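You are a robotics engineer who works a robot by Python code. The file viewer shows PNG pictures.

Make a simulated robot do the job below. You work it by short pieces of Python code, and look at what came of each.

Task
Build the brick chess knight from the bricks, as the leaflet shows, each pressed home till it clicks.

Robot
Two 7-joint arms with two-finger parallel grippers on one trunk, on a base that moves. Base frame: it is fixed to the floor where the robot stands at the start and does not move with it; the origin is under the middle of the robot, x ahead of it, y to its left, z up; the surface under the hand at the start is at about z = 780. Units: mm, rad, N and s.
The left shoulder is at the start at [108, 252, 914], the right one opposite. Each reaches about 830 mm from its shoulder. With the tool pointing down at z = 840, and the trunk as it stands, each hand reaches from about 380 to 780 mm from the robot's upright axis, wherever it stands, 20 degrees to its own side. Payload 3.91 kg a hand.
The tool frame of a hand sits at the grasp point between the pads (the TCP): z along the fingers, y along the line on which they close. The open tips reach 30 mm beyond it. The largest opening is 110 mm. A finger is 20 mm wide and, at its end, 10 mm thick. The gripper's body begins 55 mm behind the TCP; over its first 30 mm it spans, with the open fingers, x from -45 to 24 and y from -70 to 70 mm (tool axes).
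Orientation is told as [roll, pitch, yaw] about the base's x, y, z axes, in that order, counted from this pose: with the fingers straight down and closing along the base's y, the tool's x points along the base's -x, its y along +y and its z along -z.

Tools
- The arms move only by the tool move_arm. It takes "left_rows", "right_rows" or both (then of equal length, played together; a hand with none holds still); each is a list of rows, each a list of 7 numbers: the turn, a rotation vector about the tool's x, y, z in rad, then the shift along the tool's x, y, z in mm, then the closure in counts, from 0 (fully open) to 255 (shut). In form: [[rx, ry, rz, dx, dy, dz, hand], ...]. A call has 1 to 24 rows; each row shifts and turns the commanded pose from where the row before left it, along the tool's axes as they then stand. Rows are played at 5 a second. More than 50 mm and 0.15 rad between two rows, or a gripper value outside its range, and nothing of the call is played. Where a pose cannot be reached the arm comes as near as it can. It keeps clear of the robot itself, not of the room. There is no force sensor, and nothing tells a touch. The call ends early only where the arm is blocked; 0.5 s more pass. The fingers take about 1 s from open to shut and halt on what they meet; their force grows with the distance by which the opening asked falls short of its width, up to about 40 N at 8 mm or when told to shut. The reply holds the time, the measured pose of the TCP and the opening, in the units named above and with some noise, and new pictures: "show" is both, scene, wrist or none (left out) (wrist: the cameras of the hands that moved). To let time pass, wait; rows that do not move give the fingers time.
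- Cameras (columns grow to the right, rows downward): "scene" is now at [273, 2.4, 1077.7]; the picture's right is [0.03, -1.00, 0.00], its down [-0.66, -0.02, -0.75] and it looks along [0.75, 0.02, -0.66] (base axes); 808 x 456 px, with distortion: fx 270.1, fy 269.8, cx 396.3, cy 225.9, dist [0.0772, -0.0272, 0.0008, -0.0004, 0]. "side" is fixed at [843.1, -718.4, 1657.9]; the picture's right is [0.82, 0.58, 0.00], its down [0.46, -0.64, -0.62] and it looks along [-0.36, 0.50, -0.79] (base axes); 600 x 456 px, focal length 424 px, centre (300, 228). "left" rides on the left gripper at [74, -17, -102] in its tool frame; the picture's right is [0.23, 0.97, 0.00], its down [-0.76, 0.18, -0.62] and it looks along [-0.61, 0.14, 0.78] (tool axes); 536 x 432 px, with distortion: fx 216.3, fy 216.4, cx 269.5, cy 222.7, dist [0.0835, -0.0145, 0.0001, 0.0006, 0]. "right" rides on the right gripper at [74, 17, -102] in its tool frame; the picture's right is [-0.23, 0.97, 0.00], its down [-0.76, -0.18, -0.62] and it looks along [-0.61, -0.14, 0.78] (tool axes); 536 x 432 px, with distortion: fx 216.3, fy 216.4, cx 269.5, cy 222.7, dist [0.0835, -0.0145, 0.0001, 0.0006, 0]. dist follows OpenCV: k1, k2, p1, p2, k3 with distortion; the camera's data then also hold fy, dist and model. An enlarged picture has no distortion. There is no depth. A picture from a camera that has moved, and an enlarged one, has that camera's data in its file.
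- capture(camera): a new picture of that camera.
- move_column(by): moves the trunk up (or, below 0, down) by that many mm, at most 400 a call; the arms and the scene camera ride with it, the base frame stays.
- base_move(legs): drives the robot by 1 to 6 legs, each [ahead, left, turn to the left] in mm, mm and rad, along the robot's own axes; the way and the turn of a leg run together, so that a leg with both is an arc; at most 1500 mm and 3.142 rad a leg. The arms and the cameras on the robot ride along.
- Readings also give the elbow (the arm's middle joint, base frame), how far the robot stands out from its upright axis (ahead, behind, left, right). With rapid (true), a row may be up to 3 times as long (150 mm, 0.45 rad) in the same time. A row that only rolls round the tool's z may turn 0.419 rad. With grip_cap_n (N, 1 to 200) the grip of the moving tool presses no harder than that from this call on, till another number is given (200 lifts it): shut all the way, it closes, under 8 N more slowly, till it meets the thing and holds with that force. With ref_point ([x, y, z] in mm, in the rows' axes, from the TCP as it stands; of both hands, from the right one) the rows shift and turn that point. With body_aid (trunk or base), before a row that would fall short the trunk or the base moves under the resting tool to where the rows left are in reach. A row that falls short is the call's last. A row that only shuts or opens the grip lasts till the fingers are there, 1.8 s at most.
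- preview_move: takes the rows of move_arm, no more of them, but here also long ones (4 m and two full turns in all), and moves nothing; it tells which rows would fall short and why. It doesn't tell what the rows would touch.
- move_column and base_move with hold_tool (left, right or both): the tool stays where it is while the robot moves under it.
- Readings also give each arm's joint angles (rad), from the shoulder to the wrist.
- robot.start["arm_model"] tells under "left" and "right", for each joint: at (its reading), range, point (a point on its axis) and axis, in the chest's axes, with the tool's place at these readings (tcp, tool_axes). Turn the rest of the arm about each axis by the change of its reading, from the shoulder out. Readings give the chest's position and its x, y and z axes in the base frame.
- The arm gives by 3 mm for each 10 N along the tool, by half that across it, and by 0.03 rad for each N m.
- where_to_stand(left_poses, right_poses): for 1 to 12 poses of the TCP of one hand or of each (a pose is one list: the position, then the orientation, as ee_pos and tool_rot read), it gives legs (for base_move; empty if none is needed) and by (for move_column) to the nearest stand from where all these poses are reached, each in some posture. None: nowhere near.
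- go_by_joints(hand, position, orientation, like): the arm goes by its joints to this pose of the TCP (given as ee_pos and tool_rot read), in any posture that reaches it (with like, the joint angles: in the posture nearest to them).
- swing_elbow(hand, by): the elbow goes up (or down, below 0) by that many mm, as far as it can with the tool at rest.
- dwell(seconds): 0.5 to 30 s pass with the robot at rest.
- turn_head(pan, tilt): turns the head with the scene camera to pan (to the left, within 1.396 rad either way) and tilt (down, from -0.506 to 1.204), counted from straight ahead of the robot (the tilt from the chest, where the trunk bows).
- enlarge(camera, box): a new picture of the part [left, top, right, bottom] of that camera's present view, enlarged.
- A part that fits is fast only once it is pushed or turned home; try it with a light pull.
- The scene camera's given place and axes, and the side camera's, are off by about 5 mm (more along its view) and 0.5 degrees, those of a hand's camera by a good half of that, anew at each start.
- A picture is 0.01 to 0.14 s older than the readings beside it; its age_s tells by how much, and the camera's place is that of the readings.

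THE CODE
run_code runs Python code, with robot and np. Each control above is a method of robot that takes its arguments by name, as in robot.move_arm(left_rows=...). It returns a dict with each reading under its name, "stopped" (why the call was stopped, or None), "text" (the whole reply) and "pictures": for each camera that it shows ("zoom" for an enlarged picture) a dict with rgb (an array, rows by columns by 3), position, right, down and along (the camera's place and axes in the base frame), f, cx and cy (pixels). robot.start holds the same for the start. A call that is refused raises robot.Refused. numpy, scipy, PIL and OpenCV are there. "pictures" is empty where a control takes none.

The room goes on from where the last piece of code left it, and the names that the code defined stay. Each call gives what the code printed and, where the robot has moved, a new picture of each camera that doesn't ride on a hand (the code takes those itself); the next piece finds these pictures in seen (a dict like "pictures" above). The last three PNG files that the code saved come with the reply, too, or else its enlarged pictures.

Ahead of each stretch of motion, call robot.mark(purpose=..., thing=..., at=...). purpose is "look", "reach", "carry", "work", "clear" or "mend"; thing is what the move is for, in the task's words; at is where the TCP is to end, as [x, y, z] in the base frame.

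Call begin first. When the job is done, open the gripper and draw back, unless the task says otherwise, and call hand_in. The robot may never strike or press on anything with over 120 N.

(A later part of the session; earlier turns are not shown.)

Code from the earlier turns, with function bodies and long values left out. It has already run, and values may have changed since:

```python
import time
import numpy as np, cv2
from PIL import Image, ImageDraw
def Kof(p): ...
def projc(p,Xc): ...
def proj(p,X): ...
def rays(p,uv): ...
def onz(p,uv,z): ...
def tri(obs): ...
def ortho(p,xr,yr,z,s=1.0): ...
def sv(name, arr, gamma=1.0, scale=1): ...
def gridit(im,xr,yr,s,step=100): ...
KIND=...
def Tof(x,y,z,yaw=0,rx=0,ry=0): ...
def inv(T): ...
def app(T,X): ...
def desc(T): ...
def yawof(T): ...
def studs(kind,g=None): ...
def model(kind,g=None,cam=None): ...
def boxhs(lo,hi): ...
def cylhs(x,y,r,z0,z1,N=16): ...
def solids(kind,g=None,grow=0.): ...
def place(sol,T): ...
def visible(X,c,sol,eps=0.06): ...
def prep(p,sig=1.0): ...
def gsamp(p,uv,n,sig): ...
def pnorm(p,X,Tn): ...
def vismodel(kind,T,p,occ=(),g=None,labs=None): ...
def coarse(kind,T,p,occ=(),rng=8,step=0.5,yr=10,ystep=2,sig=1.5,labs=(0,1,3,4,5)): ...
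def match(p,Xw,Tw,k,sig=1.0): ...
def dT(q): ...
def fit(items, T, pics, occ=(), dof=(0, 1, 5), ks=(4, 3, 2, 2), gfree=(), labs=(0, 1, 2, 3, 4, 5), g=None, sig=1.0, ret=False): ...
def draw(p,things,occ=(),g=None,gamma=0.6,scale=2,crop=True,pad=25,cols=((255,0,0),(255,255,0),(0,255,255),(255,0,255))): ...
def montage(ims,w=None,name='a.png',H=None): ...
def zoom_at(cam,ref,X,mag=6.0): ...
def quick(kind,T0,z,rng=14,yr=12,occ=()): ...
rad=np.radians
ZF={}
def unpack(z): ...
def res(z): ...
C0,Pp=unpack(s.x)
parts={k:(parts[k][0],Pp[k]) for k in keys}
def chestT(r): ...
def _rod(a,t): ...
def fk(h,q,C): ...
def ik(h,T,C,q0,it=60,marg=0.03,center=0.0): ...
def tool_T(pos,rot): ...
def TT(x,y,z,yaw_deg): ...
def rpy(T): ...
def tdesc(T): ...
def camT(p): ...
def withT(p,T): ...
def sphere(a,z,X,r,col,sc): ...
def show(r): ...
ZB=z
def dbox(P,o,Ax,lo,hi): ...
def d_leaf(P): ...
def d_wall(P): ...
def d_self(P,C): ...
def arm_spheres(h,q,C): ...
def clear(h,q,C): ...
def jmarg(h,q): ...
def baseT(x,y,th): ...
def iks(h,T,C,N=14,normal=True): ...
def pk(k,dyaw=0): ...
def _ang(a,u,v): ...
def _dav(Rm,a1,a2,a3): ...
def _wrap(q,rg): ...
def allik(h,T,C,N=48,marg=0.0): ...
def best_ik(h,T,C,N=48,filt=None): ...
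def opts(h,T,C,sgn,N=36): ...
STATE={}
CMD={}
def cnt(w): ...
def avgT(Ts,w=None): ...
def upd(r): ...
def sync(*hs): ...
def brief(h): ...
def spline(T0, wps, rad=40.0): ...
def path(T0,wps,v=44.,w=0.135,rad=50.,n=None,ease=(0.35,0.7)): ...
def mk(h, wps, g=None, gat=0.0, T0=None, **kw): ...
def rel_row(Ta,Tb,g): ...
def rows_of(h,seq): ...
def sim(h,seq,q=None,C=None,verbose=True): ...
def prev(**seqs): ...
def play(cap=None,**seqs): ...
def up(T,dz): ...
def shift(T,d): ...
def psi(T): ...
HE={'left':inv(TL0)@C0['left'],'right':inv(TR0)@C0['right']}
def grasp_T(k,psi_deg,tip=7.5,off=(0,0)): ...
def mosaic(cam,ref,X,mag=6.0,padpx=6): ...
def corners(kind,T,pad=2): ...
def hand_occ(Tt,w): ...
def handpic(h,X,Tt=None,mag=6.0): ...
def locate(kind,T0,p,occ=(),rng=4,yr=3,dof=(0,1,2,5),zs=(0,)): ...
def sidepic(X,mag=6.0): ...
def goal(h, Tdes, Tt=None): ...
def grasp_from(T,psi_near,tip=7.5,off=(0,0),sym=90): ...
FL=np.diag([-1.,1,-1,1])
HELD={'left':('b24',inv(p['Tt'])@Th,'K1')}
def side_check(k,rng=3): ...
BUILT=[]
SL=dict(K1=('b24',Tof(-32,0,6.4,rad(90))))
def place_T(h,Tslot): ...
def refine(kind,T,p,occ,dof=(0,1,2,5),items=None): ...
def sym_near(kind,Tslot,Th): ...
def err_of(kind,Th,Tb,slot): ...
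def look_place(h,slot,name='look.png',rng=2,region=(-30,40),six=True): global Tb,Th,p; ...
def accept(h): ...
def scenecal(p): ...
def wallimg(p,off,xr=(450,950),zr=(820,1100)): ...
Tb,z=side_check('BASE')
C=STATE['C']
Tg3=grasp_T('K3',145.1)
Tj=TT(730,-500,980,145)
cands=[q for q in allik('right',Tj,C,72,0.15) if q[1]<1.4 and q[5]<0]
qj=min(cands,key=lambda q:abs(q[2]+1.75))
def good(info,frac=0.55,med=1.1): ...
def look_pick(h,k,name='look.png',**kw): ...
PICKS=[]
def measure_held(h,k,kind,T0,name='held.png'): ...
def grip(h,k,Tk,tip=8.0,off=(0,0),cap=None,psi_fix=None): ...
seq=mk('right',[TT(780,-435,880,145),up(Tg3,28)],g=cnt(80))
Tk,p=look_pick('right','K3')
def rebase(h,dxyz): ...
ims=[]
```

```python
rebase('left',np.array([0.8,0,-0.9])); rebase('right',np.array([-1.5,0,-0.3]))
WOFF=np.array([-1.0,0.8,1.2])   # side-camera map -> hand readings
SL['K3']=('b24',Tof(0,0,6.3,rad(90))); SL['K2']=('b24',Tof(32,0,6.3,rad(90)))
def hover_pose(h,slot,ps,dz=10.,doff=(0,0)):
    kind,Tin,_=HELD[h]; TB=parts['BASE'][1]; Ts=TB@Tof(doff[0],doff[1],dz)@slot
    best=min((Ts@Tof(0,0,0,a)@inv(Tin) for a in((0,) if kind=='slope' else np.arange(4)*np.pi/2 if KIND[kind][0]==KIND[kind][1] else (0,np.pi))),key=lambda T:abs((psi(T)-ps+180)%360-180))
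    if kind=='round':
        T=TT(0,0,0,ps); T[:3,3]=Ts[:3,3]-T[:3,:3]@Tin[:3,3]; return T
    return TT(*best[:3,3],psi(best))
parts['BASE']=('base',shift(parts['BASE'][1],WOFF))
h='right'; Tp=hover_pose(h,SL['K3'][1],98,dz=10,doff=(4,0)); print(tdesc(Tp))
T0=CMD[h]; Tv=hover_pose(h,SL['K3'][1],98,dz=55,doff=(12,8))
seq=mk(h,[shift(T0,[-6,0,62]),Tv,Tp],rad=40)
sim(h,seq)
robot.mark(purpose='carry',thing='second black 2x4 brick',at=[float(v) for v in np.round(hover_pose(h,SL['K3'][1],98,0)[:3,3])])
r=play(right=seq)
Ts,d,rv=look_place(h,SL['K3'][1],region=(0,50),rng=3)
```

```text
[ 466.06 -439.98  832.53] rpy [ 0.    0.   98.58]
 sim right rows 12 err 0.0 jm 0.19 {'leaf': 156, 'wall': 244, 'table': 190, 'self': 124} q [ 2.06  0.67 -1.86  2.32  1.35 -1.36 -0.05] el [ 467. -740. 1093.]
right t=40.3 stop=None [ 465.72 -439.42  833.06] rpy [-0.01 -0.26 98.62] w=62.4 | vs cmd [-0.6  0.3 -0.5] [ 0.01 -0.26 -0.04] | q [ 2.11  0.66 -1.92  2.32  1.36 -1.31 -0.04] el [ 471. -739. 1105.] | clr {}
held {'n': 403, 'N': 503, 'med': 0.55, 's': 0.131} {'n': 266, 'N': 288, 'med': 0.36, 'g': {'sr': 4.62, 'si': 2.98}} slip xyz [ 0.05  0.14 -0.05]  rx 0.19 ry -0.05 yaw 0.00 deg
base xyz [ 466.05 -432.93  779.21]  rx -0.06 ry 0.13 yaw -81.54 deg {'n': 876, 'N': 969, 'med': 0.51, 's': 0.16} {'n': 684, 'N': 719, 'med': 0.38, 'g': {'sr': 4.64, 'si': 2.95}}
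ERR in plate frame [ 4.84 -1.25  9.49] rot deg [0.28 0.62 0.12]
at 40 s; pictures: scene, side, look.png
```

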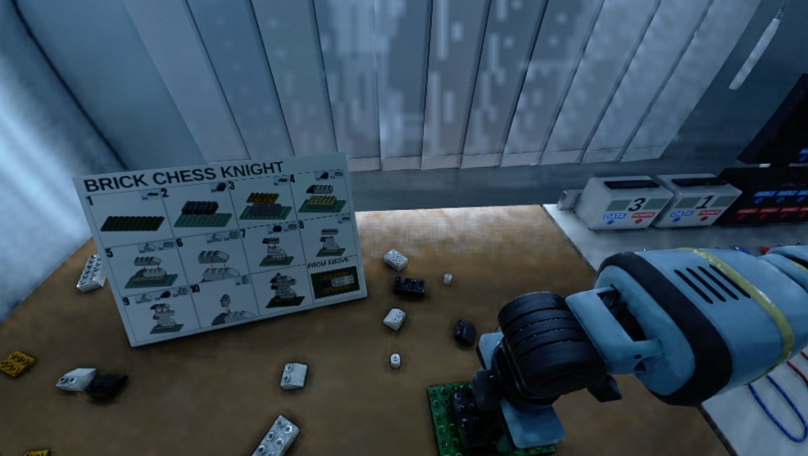

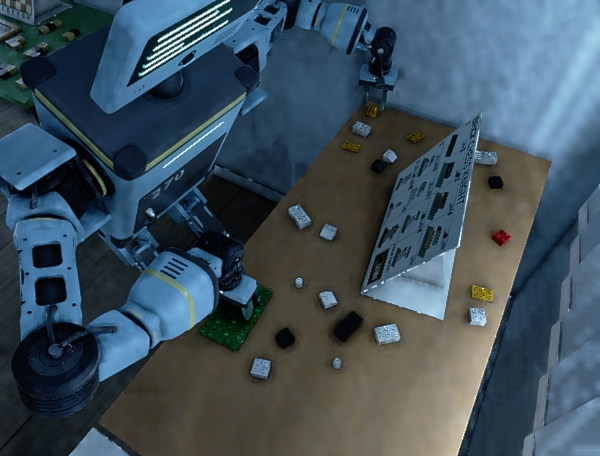

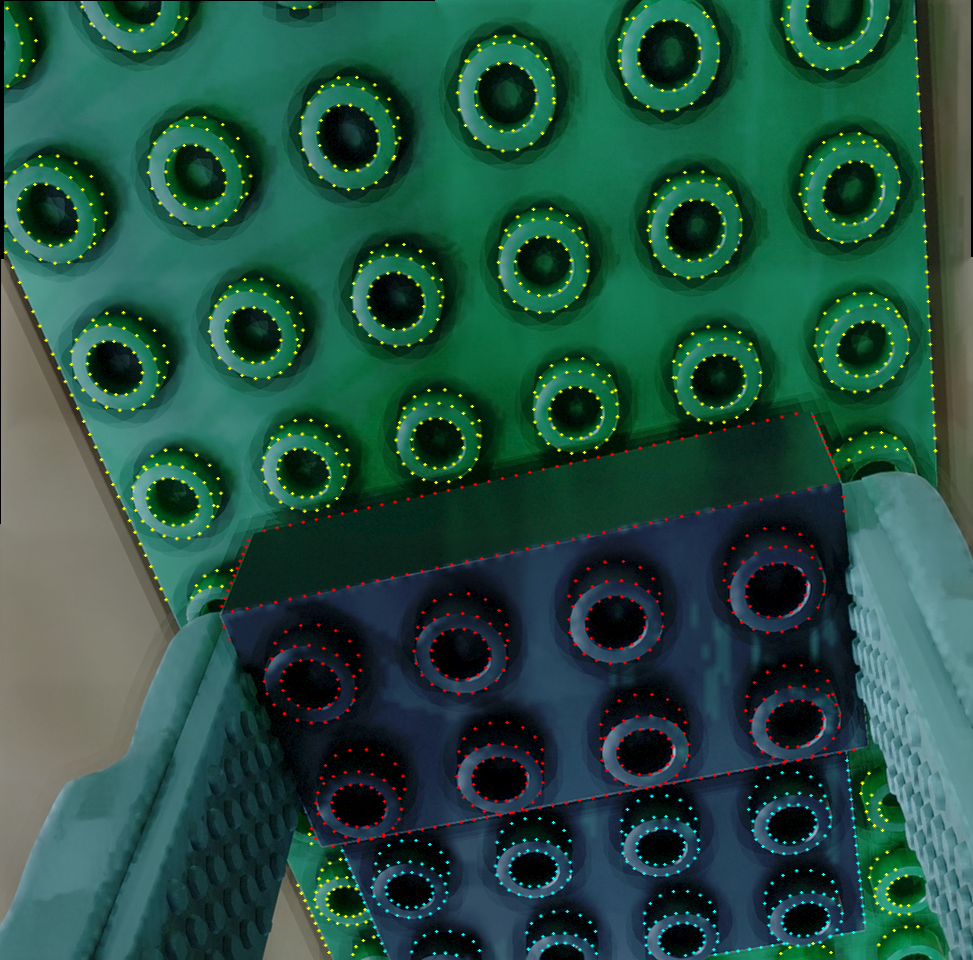

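```python
def seat_cmd(h,Ts,doff=(0,0)):
    return goal(h,shift(Ts,parts['BASE'][1][:3,:3]@np.array([doff[0],doff[1],0]))@inv(HELD[h][1]))
def press_seq(Tseat,depth,start=3.0):
    zs=[z for z in(start,0,-4,-8,-11.5,-14.5,-17.5,-20) if z>-depth+1]+[-depth]
    return [(up(Tseat,z),255) for z in zs]
accept(h)
Tseat=seat_cmd(h,Ts,(0.3,0))
r=play(right=mk(h,[up(Tseat,5.6)],v=4,ease=()))
Ts,d,rv=look_place(h,SL['K3'][1],region=(0,40))
if np.abs(d[:2]).max()<1.0 and np.abs(rv).max()<1.0:
    accept(h); Tseat=seat_cmd(h,Ts)
    robot.mark(purpose='work',thing='second black 2x4 brick',at=[float(v) for v in np.round(Tseat[:3,3])])
    r=play(right=press_seq(Tseat,14.5,4))
    Ts,d,rv=look_place(h,SL['K3'][1],region=(0,40))
```

```text
right t=41.2 stop=None [ 466.45 -434.39  828.78] rpy [ 0.08  0.83 98.25] w=62.4 | vs cmd [-0.5  0.2 -0.1] [0.19 0.2  0.22] | q [ 2.1   0.62 -1.92  2.3   1.36 -1.33 -0.02] el [ 476. -731. 1106.] | clr {}
held {'n': 421, 'N': 503, 'med': 0.42, 's': 0.131} {'n': 277, 'N': 288, 'med': 0.43, 'g': {'sr': 4.63, 'si': 3.0}} slip xyz [-0.03  0.16 -0.07]  rx 0.22 ry 0.03 yaw 0.02 deg
base xyz [ 465.7  -433.47  778.75]  rx 0.04 ry 0.05 yaw -81.39 deg {'n': 677, 'N': 741, 'med': 0.5, 's': 0.142} {'n': 513, 'N': 547, 'med': 0.53, 'g': {'sr': 4.68, 'si': 2.93}}
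ERR in plate frame [0.07 0.58 5.56] rot deg [ 0.06 -0.16 -0.39]
right t=42.9 stop=None [ 466.07 -435.51  823.03] rpy [ 0.04  0.6  98.93] w=62.4 | vs cmd [  0.6   0.3 -14.4] [ 0.29  0.14 -0.07] | q [ 2.08  0.62 -1.92  2.29  1.34 -1.32 -0.03] el [ 476. -733. 1099.] | clr {}
held {'n': 395, 'N': 503, 'med': 0.43, 's': 0.13} {'n': 282, 'N': 288, 'med': 0.35, 'g': {'sr': 4.62, 'si': 2.98}} slip xyz [-0.05 -0.06  0.13]  rx 0.01 ry 0.10 yaw 0.02 deg
base xyz [ 465.81 -434.78  778.88]  rx -0.06 ry 0.01 yaw -81.07 deg {'n': 649, 'N': 713, 'med': 0.54, 's': 0.138} {'n': 498, 'N': 533, 'med': 0.49, 'g': {'sr': 4.67, 'si': 2.93}}
ERR in plate frame [-0.28  0.08 -0.17] rot deg [ 0.09  0.11 -0.01]
at 43 s; pictures: scene, side, look.png
```

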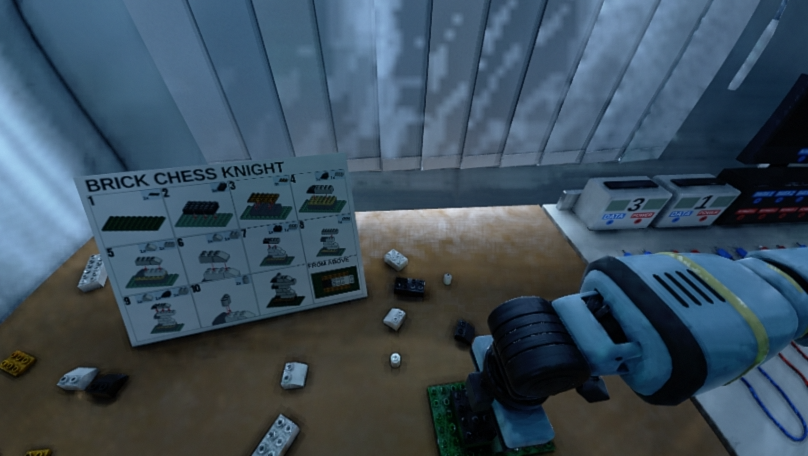

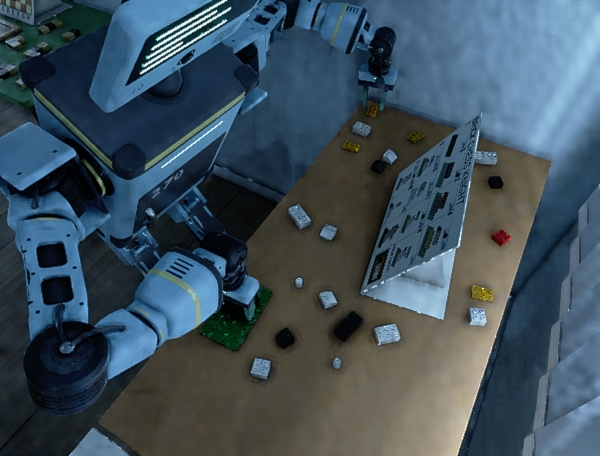

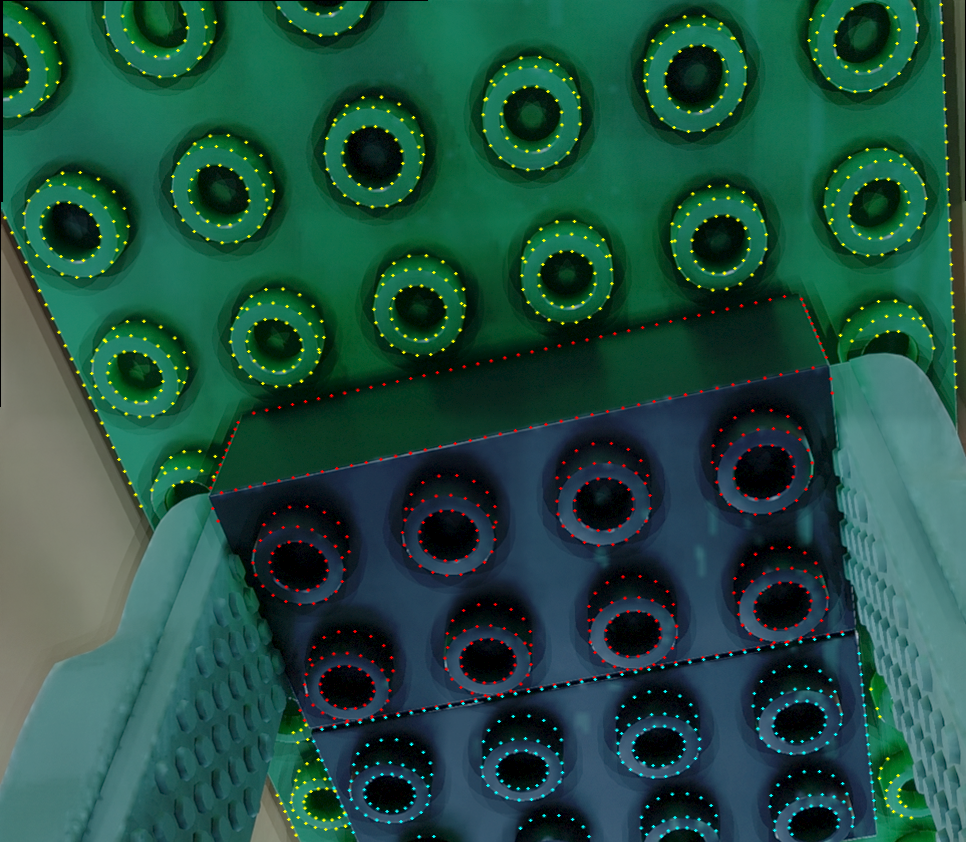

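```python
def pull(h,slot,Tseat,lift=1.8,**kw):
    accept(h); z0=CMD[h][2,3]-Tseat[2,3]
    play(**{h:[(up(Tseat,z0*0.4),255),(up(Tseat,0),255),(up(Tseat,lift),255)]})
    zb=parts['BASE'][1][2,3]; Ts,d,rv=look_place(h,slot,**kw); print('plate rose %.1f'%(Tb[2,3]-zb))
    return abs(d[2])<0.45
def letgo(h,Tseat,w_open,rise=45,slot=None):
    kind,Tin,nm=HELD[h]; T0=up(Tseat,-0.2)
    robot.mark(purpose='clear',thing=THING,at=[float(v) for v in np.round(up(T0,rise)[:3,3])])
    play(**{h:[(T0,255),(T0,cnt(w_open))]+[(T,cnt(w_open)) for T in path(T0,[up(T0,rise)],v=25,ease=(0.5,))[0]]})
    BUILT.append((kind,SL[nm][1],nm)); parts.pop(nm); HELD[h]=None
THING='second black 2x4 brick'
ok=pull(h,SL['K3'][1],Tseat,region=(0,40))
if ok:
    letgo(h,Tseat,76)
    THING='third black 2x4 brick'
    Tg=shift(grasp_T('K2',172.5),WOFF)
    robot.mark(purpose='reach',thing=THING,at=[float(v) for v in np.round(Tg[:3,3])])
    seq=mk(h,[shift(up(Tg,55),[-25,-15,0]),up(Tg,28)],g=cnt(80),rad=40); sim(h,seq)
    play(right=seq)
    Tk,p=look_pick(h,'K2')
    if p['ok']: grip(h,'K2',Tk)
```

```text
right t=43.7 stop=None [ 465.82 -434.86  824.14] rpy [ 0.51  0.5  98.95] w=62.4 | vs cmd [-0.2  0.3  0.7] [-0.18  0.04 -0.1 ] | q [ 2.08  0.63 -1.92  2.29  1.35 -1.32 -0.04] el [ 474. -728. 1098.] | clr {}
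held {'n': 405, 'N': 503, 'med': 0.42, 's': 0.132} {'n': 282, 'N': 288, 'med': 0.37, 'g': {'sr': 4.62, 'si': 2.99}} slip xyz [ 0.05  0.05 -0.04]  rx 0.02 ry -0.07 yaw -0.04 deg
base xyz [ 465.25 -434.07  779.92]  rx -0.52 ry 0.11 yaw -81.07 deg {'n': 683, 'N': 755, 'med': 0.66, 's': 0.146} {'n': 528, 'N': 569, 'med': 0.46, 'g': {'sr': 4.67, 'si': 2.92}}
ERR in plate frame [-0.29  0.08 -0.14] rot deg [ 0.16  0.13 -0.04]
plate rose 1.0
right t=45.3 stop=None [ 465.65 -435.58  867.67] rpy [ 0.45  0.51 98.95] w=76.5 | vs cmd [0.5 0.6 0.2] [-0.12  0.05 -0.09] | q [ 2.16  0.64 -1.85  2.33  1.47 -1.36 -0.04] el [ 472. -737. 1128.] | clr {}
 sim right rows 13 err 0.0 jm 0.21 {'leaf': 48, 'wall': 318, 'table': 202, 'self': 119} q [ 2.05  0.13 -1.79  1.21  1.63 -1.36 -1.93] el [ 523. -572. 1097.]
right t=48.4 stop=None [ 691.72 -322.43  842.28] rpy [  0.05  -0.11 172.62] w=79.3 | vs cmd [-0.2  0.9  1.4] [-0.05 -0.11 -0.12] | q [ 2.07  0.13 -1.79  1.22  1.64 -1.36 -1.94] el [ 522. -574. 1094.] | clr {'leaf': 49}
K2 xyz [ 691.56 -320.84  778.47]  rx 0.00 ry 0.00 yaw 82.52 deg {'n': 423, 'N': 537, 'med': 0.65, 's': 0.114} | moved [-1.5  1.5  1.5]
right t=50.3 stop=None [ 691.92 -320.94  817.85] rpy [ -0.07  -0.06 172.53] w=62.4 | vs cmd [0.1 1.  0. ] [ 0.02 -0.17 -0.12] | q [ 2.03  0.12 -1.8   1.19  1.61 -1.33 -1.94] el [ 522. -570. 1080.] | clr {'leaf': 39}
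held {'n': 381, 'N': 504, 'med': 0.47, 's': 0.112} in tool xyz [ -0.04   0.1  -39.48]  rx -0.06 ry 0.07 yaw -90.24 deg
at 50 s; pictures: scene, side, look.png, held.png
```

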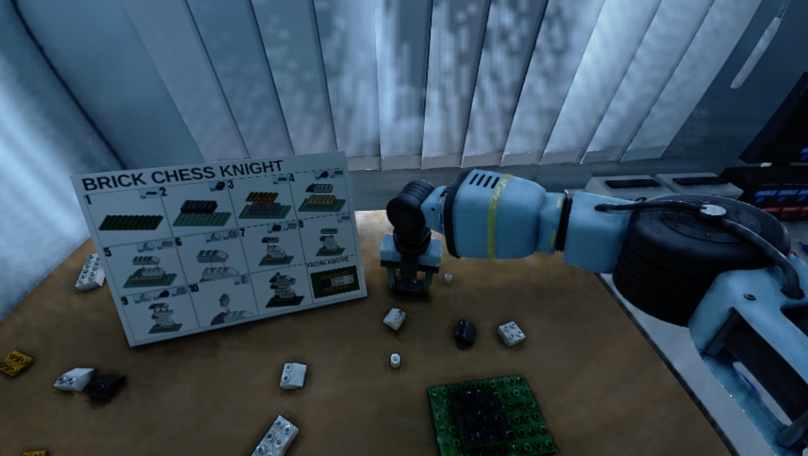

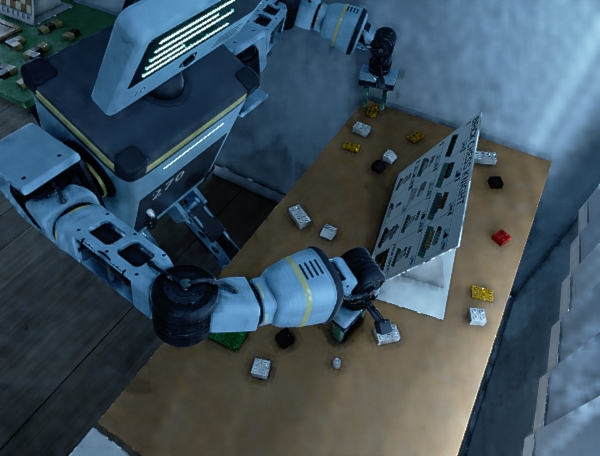

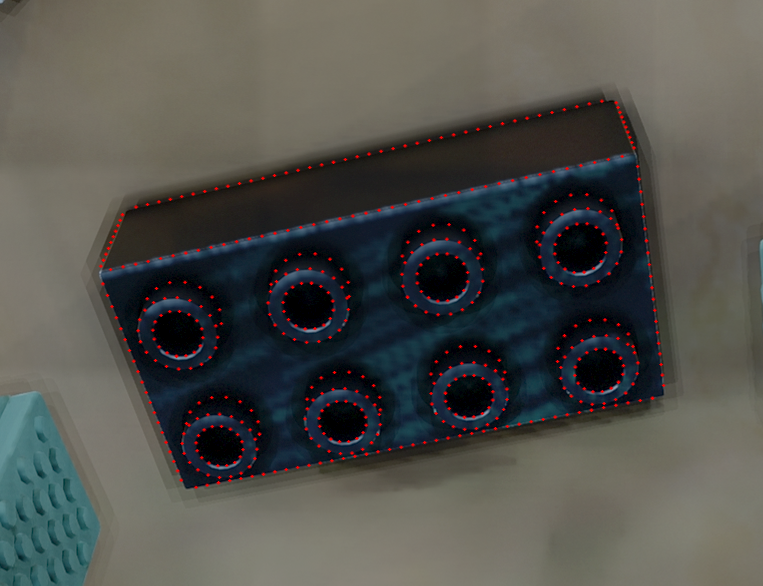

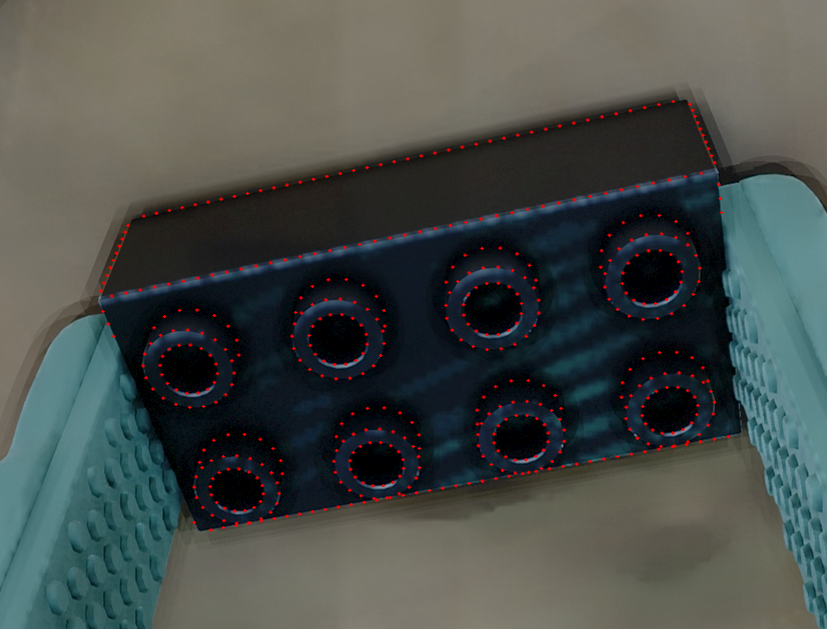

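```python
EASE=(0.15,0.4,0.75)
def relevel_base():
    T=parts['BASE'][1]; parts['BASE']=('base',Tof(T[0,3],T[1,3],778.7,yawof(T)))
relevel_base()
Tp=hover_pose(h,SL['K2'][1],98,dz=10,doff=(3,0)); T0=CMD[h]; Tv=hover_pose(h,SL['K2'][1],98,dz=52,doff=(10,8))
seq=mk(h,[shift(T0,[-6,-4,58]),Tv,Tp],rad=40,ease=EASE); sim(h,seq)
robot.mark(purpose='carry',thing=THING,at=[float(v) for v in np.round(hover_pose(h,SL['K2'][1],98,0)[:3,3])])
r=play(right=seq)
Ts,d,rv=look_place(h,SL['K2'][1],region=(30,72),rng=3)
if np.abs(d[:2]).max()<6 and np.abs(rv).max()<1.5:
    accept(h); Tseat=seat_cmd(h,Ts,(0.3,0))
    r=play(right=mk(h,[up(Tseat,5.6)],v=4,ease=()))
    Ts,d,rv=look_place(h,SL['K2'][1],region=(30,72))
    if np.abs(d[:2]).max()<1.0 and np.abs(rv).max()<1.0:
        accept(h); Tseat=seat_cmd(h,Ts)
        robot.mark(purpose='work',thing=THING,at=[float(v) for v in np.round(Tseat[:3,3])])
        r=play(right=press_seq(Tseat,14.5,4))
        Ts,d,rv=look_place(h,SL['K2'][1],region=(30,72))
```

```text
sim right rows 16 err 0.0 jm 0.17 {'leaf': 40, 'wall': 319, 'table': 183, 'self': 124} q [ 2.13  0.75 -1.93  2.34  1.37 -1.31 -0.13] el [ 450. -766. 1108.]
right t=54.0 stop=None [ 470.96 -469.99  833.02] rpy [ 0.36 -0.19 99.17] w=62.4 | vs cmd [0.6 0.4 1.5] [-0.36 -0.19  0.  ] | q [ 2.12  0.76 -1.94  2.33  1.36 -1.31 -0.14] el [ 449. -764. 1110.] | clr {}
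held {'n': 412, 'N': 504, 'med': 0.46, 's': 0.133} {'n': 270, 'N': 288, 'med': 0.35, 'g': {'sr': 4.63, 'si': 2.97}} slip xyz [ 0.11  0.12 -0.07]  rx 0.07 ry -0.12 yaw -0.05 deg
base xyz [ 465.77 -434.57  778.5 ]  rx -0.08 ry 0.06 yaw -81.07 deg {'n': 714, 'N': 776, 'med': 0.5, 's': 0.16} {'n': 488, 'N': 507, 'med': 0.43, 'g': {'sr': 4.65, 'si': 2.94}}
ERR in plate frame [ 3.57 -0.64  8.7 ] rot deg [-0.21  0.13 -0.05]
right t=54.6 stop=None [ 470.7  -465.9   831.56] rpy [-0.18 -0.13 99.21] w=62.4 | vs cmd [-0.2  0.6 -0.2] [-0.03 -0.27  0.02] | q [ 2.11  0.74 -1.94  2.33  1.35 -1.31 -0.12] el [ 453. -764. 1110.] | clr {}
held {'n': 421, 'N': 504, 'med': 0.44, 's': 0.132} {'n': 272, 'N': 288, 'med': 0.36, 'g': {'sr': 4.62, 'si': 2.99}} slip xyz [-0.02  0.09 -0.04]  rx 0.11 ry 0.00 yaw 0.03 deg
base xyz [ 465.43 -434.33  779.36]  rx -0.09 ry 0.03 yaw -81.07 deg {'n': 718, 'N': 791, 'med': 0.49, 's': 0.137} {'n': 476, 'N': 517, 'med': 0.47, 'g': {'sr': 4.66, 'si': 2.92}}
ERR in plate frame [-0.26  0.4   6.33] rot deg [0.32 0.22 0.02]
right t=56.1 stop=None [ 471.27 -466.31  824.36] rpy [ 0.1   0.22 99.26] w=62.4 | vs cmd [  0.3  -0.1 -13.8] [ 0.01 -0.13 -0.06] | q [ 2.09  0.74 -1.94  2.32  1.33 -1.31 -0.13] el [ 453. -762. 1105.] | clr {}
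held {'n': 379, 'N': 504, 'med': 0.41, 's': 0.123} {'n': 274, 'N': 288, 'med': 0.35, 'g': {'sr': 4.63, 'si': 2.96}} slip xyz [ 0.06 -0.08  0.09]  rx -0.10 ry -0.11 yaw -0.06 deg
base xyz [ 466.21 -434.95  778.65]  rx -0.09 ry 0.07 yaw -80.99 deg {'n': 677, 'N': 746, 'med': 0.52, 's': 0.154} {'n': 473, 'N': 500, 'med': 0.39, 'g': {'sr': 4.64, 'si': 2.95}}
ERR in plate frame [-0.17  0.05 -0.06] rot deg [ 0.16 -0.28 -0.07]
at 56 s; pictures: scene, side, look.png
```

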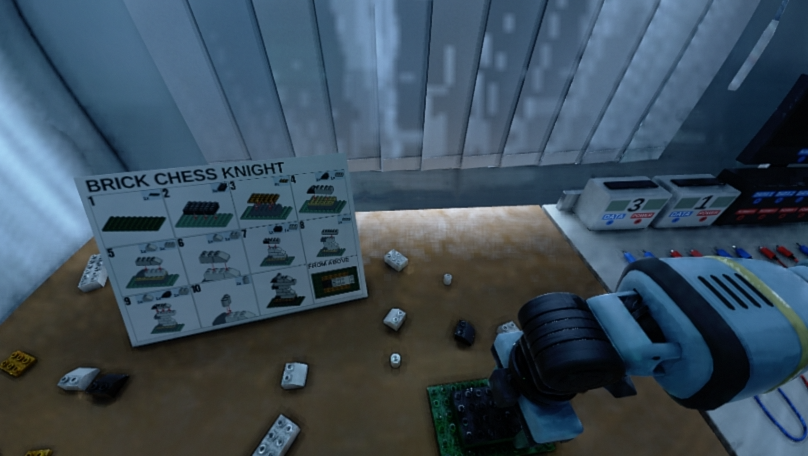

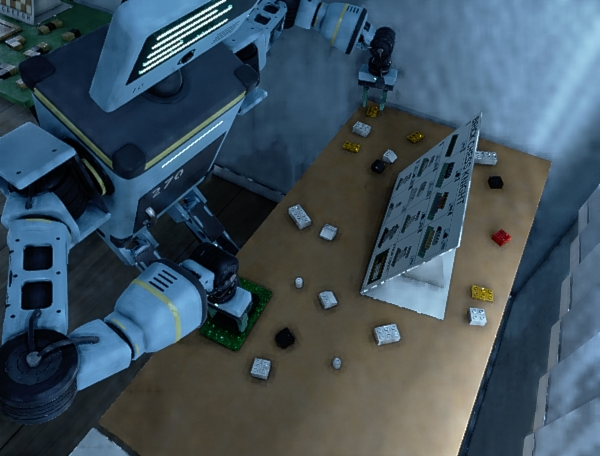

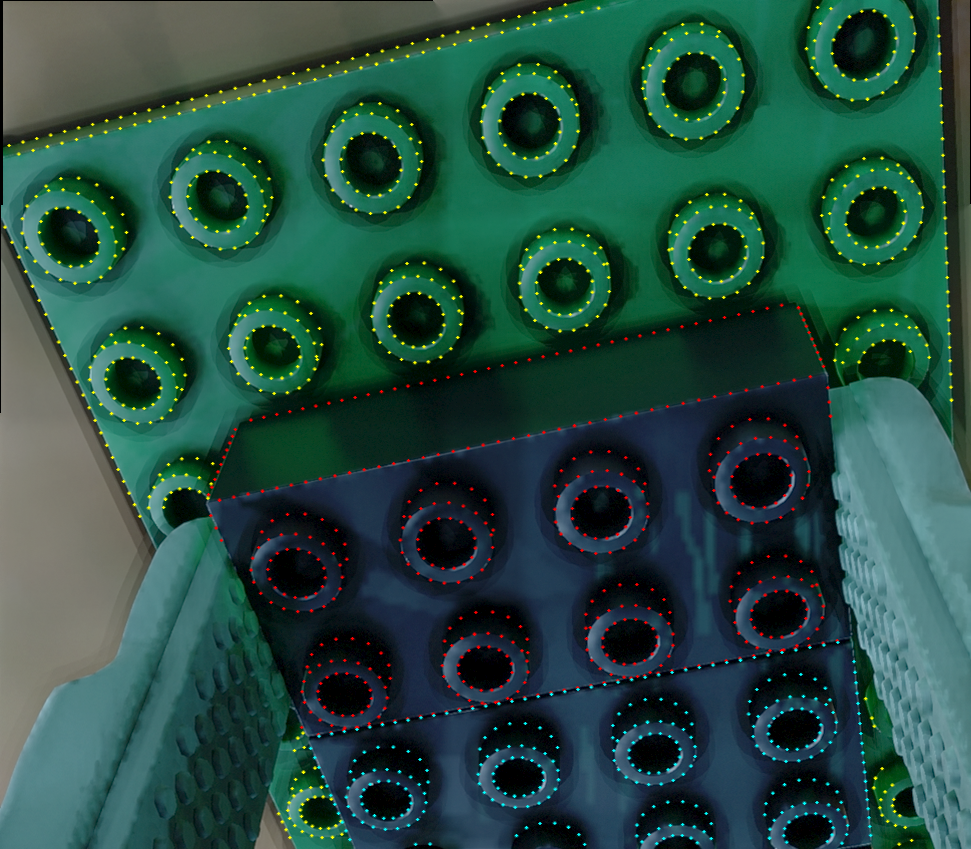

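```python
ok=pull(h,SL['K2'][1],Tseat,region=(30,72))
if ok: letgo(h,Tseat,76,rise=60)
z=robot.enlarge(camera='side',box=[20,20,350,330])['pictures']['zoom']; z=withT(z,C0['side']); sc=2.6
a=cv2.resize(((z['rgb']/255.)**0.5*255).astype(np.uint8),None,fx=sc,fy=sc,interpolation=cv2.INTER_CUBIC)
def wire(a,z,T,lo,hi,col,sc):
    import itertools
    Cn=list(itertools.product(*zip(lo,hi))); q=proj(z,app(T,Cn))*sc
    for i,j in itertools.combinations(range(8),2):
        if sum(x!=y for x,y in zip(Cn[i],Cn[j]))==1: cv2.line(a,tuple(q[i].astype(int)),tuple(q[j].astype(int)),col,1,cv2.LINE_AA)
wire(a,z,STATE['C'],[-130,-175,-380],[115,175,90],(255,0,0),sc)
Image.fromarray(a).save('arm.png')
```

```text
right t=57.0 stop=None [ 470.54 -466.2   826.61] rpy [ 0.33  0.36 99.21] w=62.4 | vs cmd [-0.   0.6  0.2] [-0.23  0.   -0.01] | q [ 2.1   0.74 -1.93  2.32  1.34 -1.31 -0.12] el [ 453. -759. 1103.] | clr {}
held {'n': 387, 'N': 504, 'med': 0.44, 's': 0.127} {'n': 275, 'N': 288, 'med': 0.34, 'g': {'sr': 4.62, 'si': 2.97}} slip xyz [-0.03 -0.05  0.08]  rx 0.01 ry 0.05 yaw 0.02 deg
base xyz [ 465.32 -435.01  780.81]  rx -0.31 ry -0.17 yaw -81.03 deg {'n': 667, 'N': 757, 'med': 0.56, 's': 0.144} {'n': 478, 'N': 501, 'med': 0.44, 'g': {'sr': 4.64, 'si': 2.96}}
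ERR in plate frame [-0.14  0.03 -0.02] rot deg [ 0.08 -0.16 -0.05]
plate rose 2.2
right t=58.9 stop=None [ 470.88 -466.36  885.23] rpy [ 0.35  0.34 99.22] w=76.3 | vs cmd [ 0.2  0.3 -0.4] [-0.25 -0.02 -0.02] | q [ 2.22  0.76 -1.85  2.37  1.52 -1.38 -0.14] el [ 451. -765. 1138.] | clr {}
at 59 s; pictures: scene, side, look.png, arm.png
```

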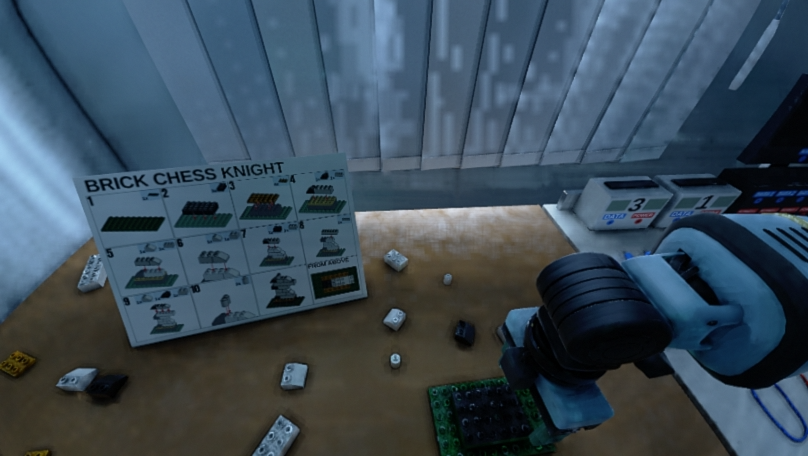

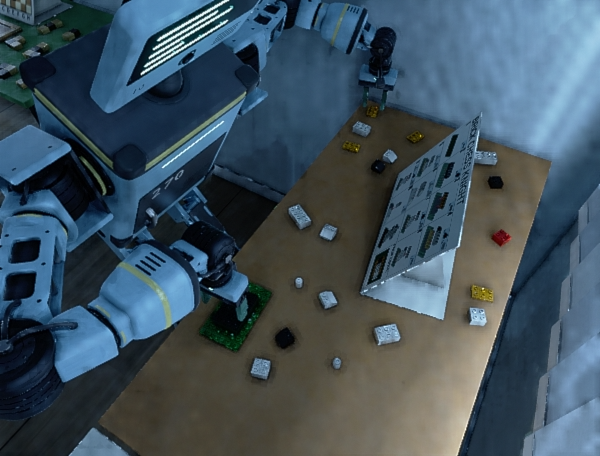

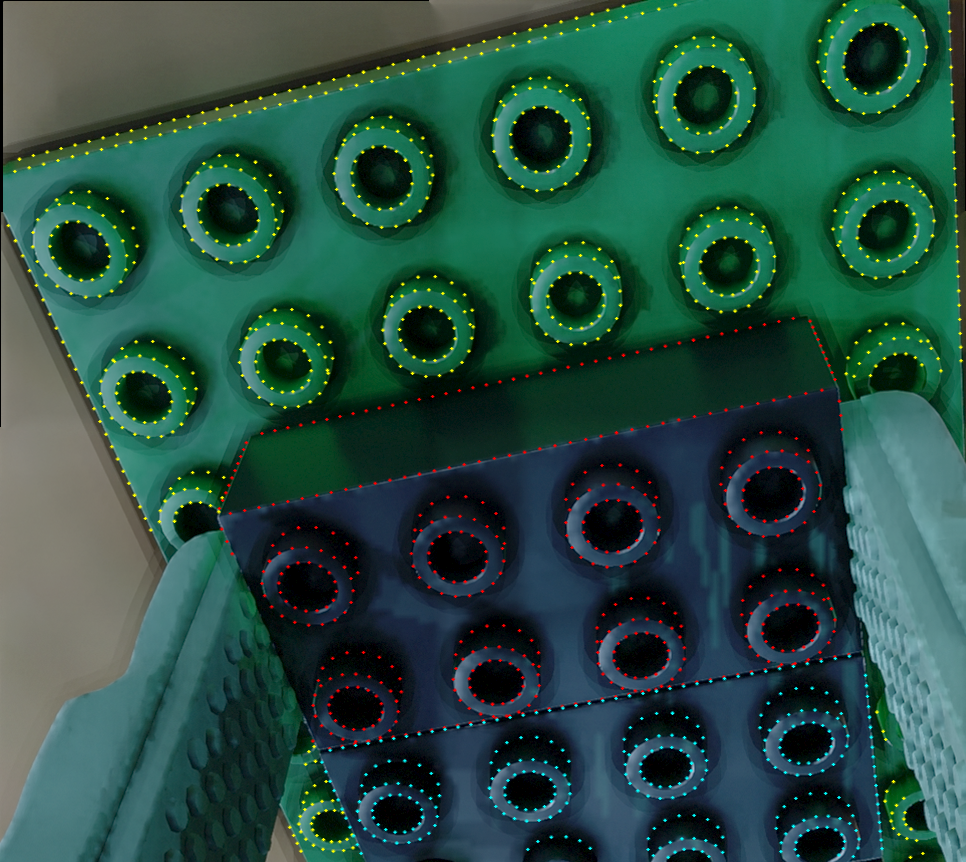

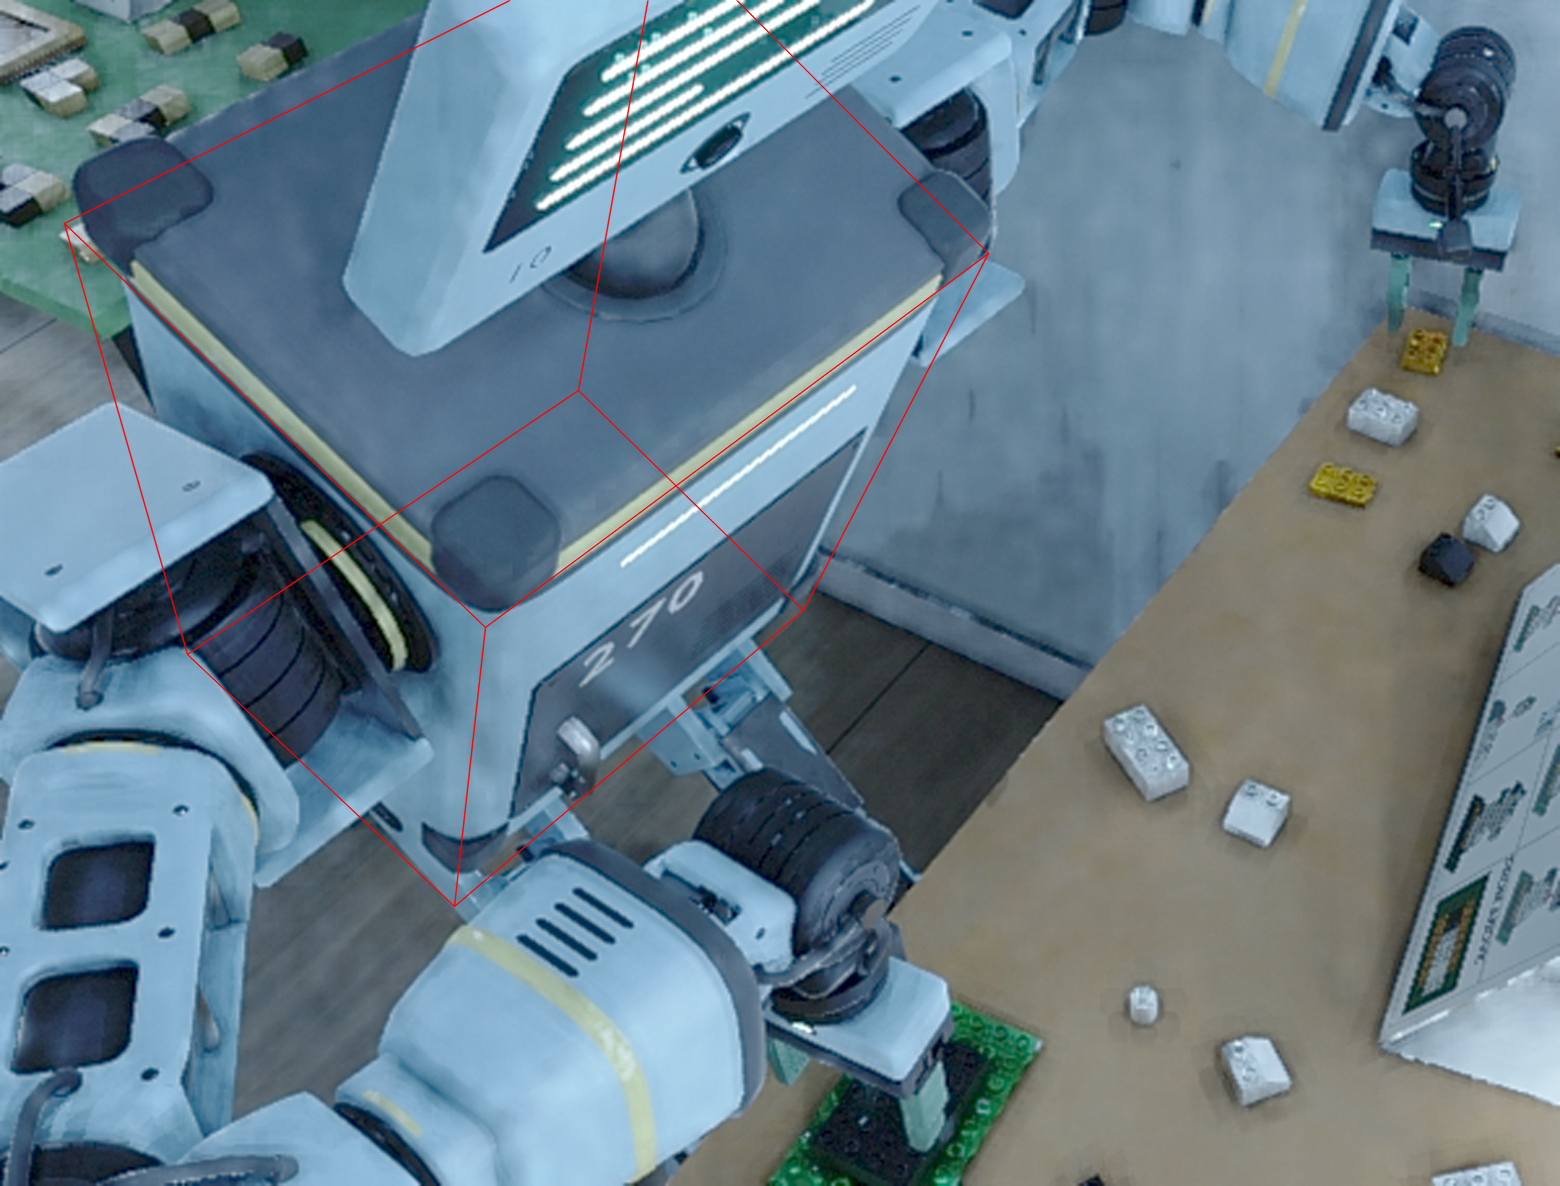

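```python
def symtri(z,uvR,uvL,y0=0.):
    t,v=rays(z,np.array([uvR,uvL],float))
    A=np.array([[v[0,0],-v[1,0]],[v[0,2],-v[1,2]],[v[0,1],v[1,1]]]); b=np.array([0,0,2*(y0-t[1])]); s=np.linalg.lstsq(A,b,rcond=None)[0]
    return t+v[0]*s[0],t+v[1]*s[1]
for nm,a,b in(('cover bottom',(633,772),(785,640)),('cover top',(575,660),(722,535)),('knee front',(735,895),(880,745))):
    print(nm,symtri(ZB,np.array(a)/2.5,np.array(b)/2.5,1))
def ony(z,uv,y):
    t,v=rays(z,uv); return t+v*((y-t[1])/v[:,1])[:,None]
for y in(-150,-170,-190): print(y,ony(ZB,np.array([(405,570),(675,925)])/2.5,y))
# chest pose against trunk height: quadratic guess from the two measured heights
def CHrel(by):
    p=np.interp(by,[0,200,339],[0.706,0.510,0.30]); x=np.interp(by,[0,200,339],[95,53,15]); z=914+by+20*np.sin(p)
    return Tof(x,0,z,0,0,p)
def leg_clear(bx,by_,th,front=25,half=175):
    Pn=app(baseT(bx,by_,th),[[front,half,0],[front,-half,0],[front-150,half+15,0],[front-150,-half-15,0]])
    return ((341-0.0826*Pn[:,1])-Pn[:,0]).min()
t=time.time(); out=[]
for hh,sg,ths,ys in(('left',1,(-0.3,-0.6,-0.9),(-250,-350,-450)),('right',-1,(0.3,0.6,0.9),(-100,0,100))):
  for by in(200,270,339):
    for th in ths:
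      for y in ys:
        x=max(xx for xx in range(100,420,5) if leg_clear(xx,y,th)>25)
        Cc=baseT(x,y,th)@CHrel(by); row=[]
        for k,ps in(('Y4',199),('W22b',209.6)):
            T=parts[k][1]; Tt=TT(T[0,3],T[1,3],810 if k=='Y4' else 816,ps); best=(-999,None)
            for q in allik(hh,Tt,Cc,48,0.04):
                if q[5]*sg<0: continue
                c=clear(hh,q,Cc)
                if c['self']>10 and c['leaf']>best[0]: best=(c['leaf'],q)
            row.append(best)
        out.append((min(row[0][0],row[1][0]),hh,by,th,x,y,round(row[0][0]),round(row[1][0]),row[0][1]))
for o in sorted(out,key=lambda o:-o[0])[:14]: print(o[1:])
print(time.time()-t)
```

```text
cover bottom (array([  24.17, -105.76,  559.32]), array([ 25.97, 107.76, 557.98]))
cover top (array([-27.69, -97.83, 664.75]), array([-30.31,  99.82, 667.07]))
knee front (array([ 136.62, -111.73,  466.96]), array([132.84, 113.72, 469.21]))
-150 [[-154.73 -150.    739.97]
 [  88.53 -150.    424.49]]
-170 [[-119.72 -170.    772.15]
 [ 114.99 -170.    467.75]]
-190 [[ -84.71 -190.    804.33]
 [ 141.45 -190.    511.02]]
('left', 270, -0.9, 175, -250, 0, 11, array([-0.57,  2.11, -0.4 ,  1.35, -0.25,  0.53,  0.37]))
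('right', 270, 0.9, 160, 100, 0, 0, array([-0.83,  2.37, -0.58,  1.28, -2.55, -0.63,  2.33]))
('right', 270, 0.9, 170, 0, 0, 7, array([-0.81,  2.48, -0.41,  1.34, -2.79, -0.55,  2.67]))
('right', 200, 0.9, 170, 0, -3, 4, array([ 2.62,  0.54,  2.51,  1.51, -2.6 , -0.61,  2.49]))
('right', 200, 0.9, 160, 100, -1, -3, array([ 2.58,  0.65,  2.32,  1.44, -2.4 , -0.72,  2.19]))
('left', 200, -0.6, 205, -250, -3, -3, array([-0.44,  2.46, -0.19,  1.48, -0.38,  0.6 ,  0.57]))
('left', 270, -0.6, 205, -250, -1, -3, array([-0.82,  2.46, -0.06,  1.3 , -0.3 ,  0.57,  0.53]))
('left', 200, -0.9, 175, -250, -3, 8, array([-0.17,  2.22, -0.69,  1.51, -0.14,  0.56,  0.27]))
('left', 270, -0.6, 210, -350, -5, 6, array([-0.79,  2.37, -0.25,  1.27, -0.04,  0.57,  0.16]))
('left', 339, -0.9, 175, -250, 0, -5, array([-1.11,  2.08, -0.03,  1.13, -0.22,  0.53,  0.37]))
('left', 270, -0.9, 180, -350, -5, 11, array([ 2.58,  1.1 ,  2.51,  1.25,  0.13,  0.58, -0.08]))
('right', 200, 0.6, 195, 100, -6, 1, array([ 2.47,  0.24,  2.51,  1.43, -2.36, -0.74,  2.29]))
('right', 270, 0.9, 175, -100, -7, 1, array([-0.83,  2.39,  0.05,  1.26,  2.66, -0.62, -2.88]))
('left', 200, -0.6, 210, -350, -7, 3, array([-0.39,  2.39, -0.42,  1.45, -0.12,  0.6 ,  0.19]))
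12.811537742614746
at 59 s; pictures: none, as the robot has not moved
```

```python
def fore_frame(h,q,C):
    F,P,A=fk(h,q,C); W=P[5]; ax=A[4]*np.sign(A[4]@(W-P[3])); a6=A[5]; return W,ax,a6,np.cross(ax,a6),F,P
def rring(a,b,rc,N=10):
    o=[]
    for k,(sx,sy) in enumerate(((1,1),(-1,1),(-1,-1),(1,-1))):
        t=np.linspace(0,np.pi/2,N)+k*np.pi/2; o.append(np.c_[sx*(a-rc)+rc*np.cos(t),sy*(b-rc)+rc*np.sin(t)])
    return np.vstack(o)
def overlay_fore(z,h,sc,prof):
    a=cv2.resize(((z['rgb']/255.)**0.5*255).astype(np.uint8),None,fx=sc,fy=sc,interpolation=cv2.INTER_CUBIC)
    W,ax,a6,b6,F,P=fore_frame(h,STATE[h+'q'],STATE['C'])
    for d,aa,bb,rc in prof:
        rr=rring(aa,bb,rc); q=proj(z,W-ax*d+rr[:,:1]*a6+rr[:,1:]*b6)*sc; cv2.polylines(a,[q.astype(np.int32)],True,(255,0,0),1,cv2.LINE_AA)
    t=np.linspace(0,2*np.pi,50)
    for s in(-36,36):
        q=proj(z,W+s*a6+40*(np.cos(t)[:,None]*ax+np.sin(t)[:,None]*b6))*sc; cv2.polylines(a,[q.astype(np.int32)],True,(255,255,0),1,cv2.LINE_AA)
    return a
prof=[(85,55,55,25),(150,50,50,25),(205,36,36,30)]
ims=[]
for h_,cam,box in(('right','side',[20,200,260,382]),('left','side',[285,0,405,91]),('right','scene',[480,200,808,420])):
    z=robot.enlarge(camera=cam,box=box)['pictures']['zoom']; z=withT(z,C0['side']) if cam=='side' else scenecal(z)
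    ims.append(overlay_fore(z,h_,1.6,prof))
montage(ims,w=2,name='arm.png',H=720)
```

```text
at 59 s; pictures: arm.png
```

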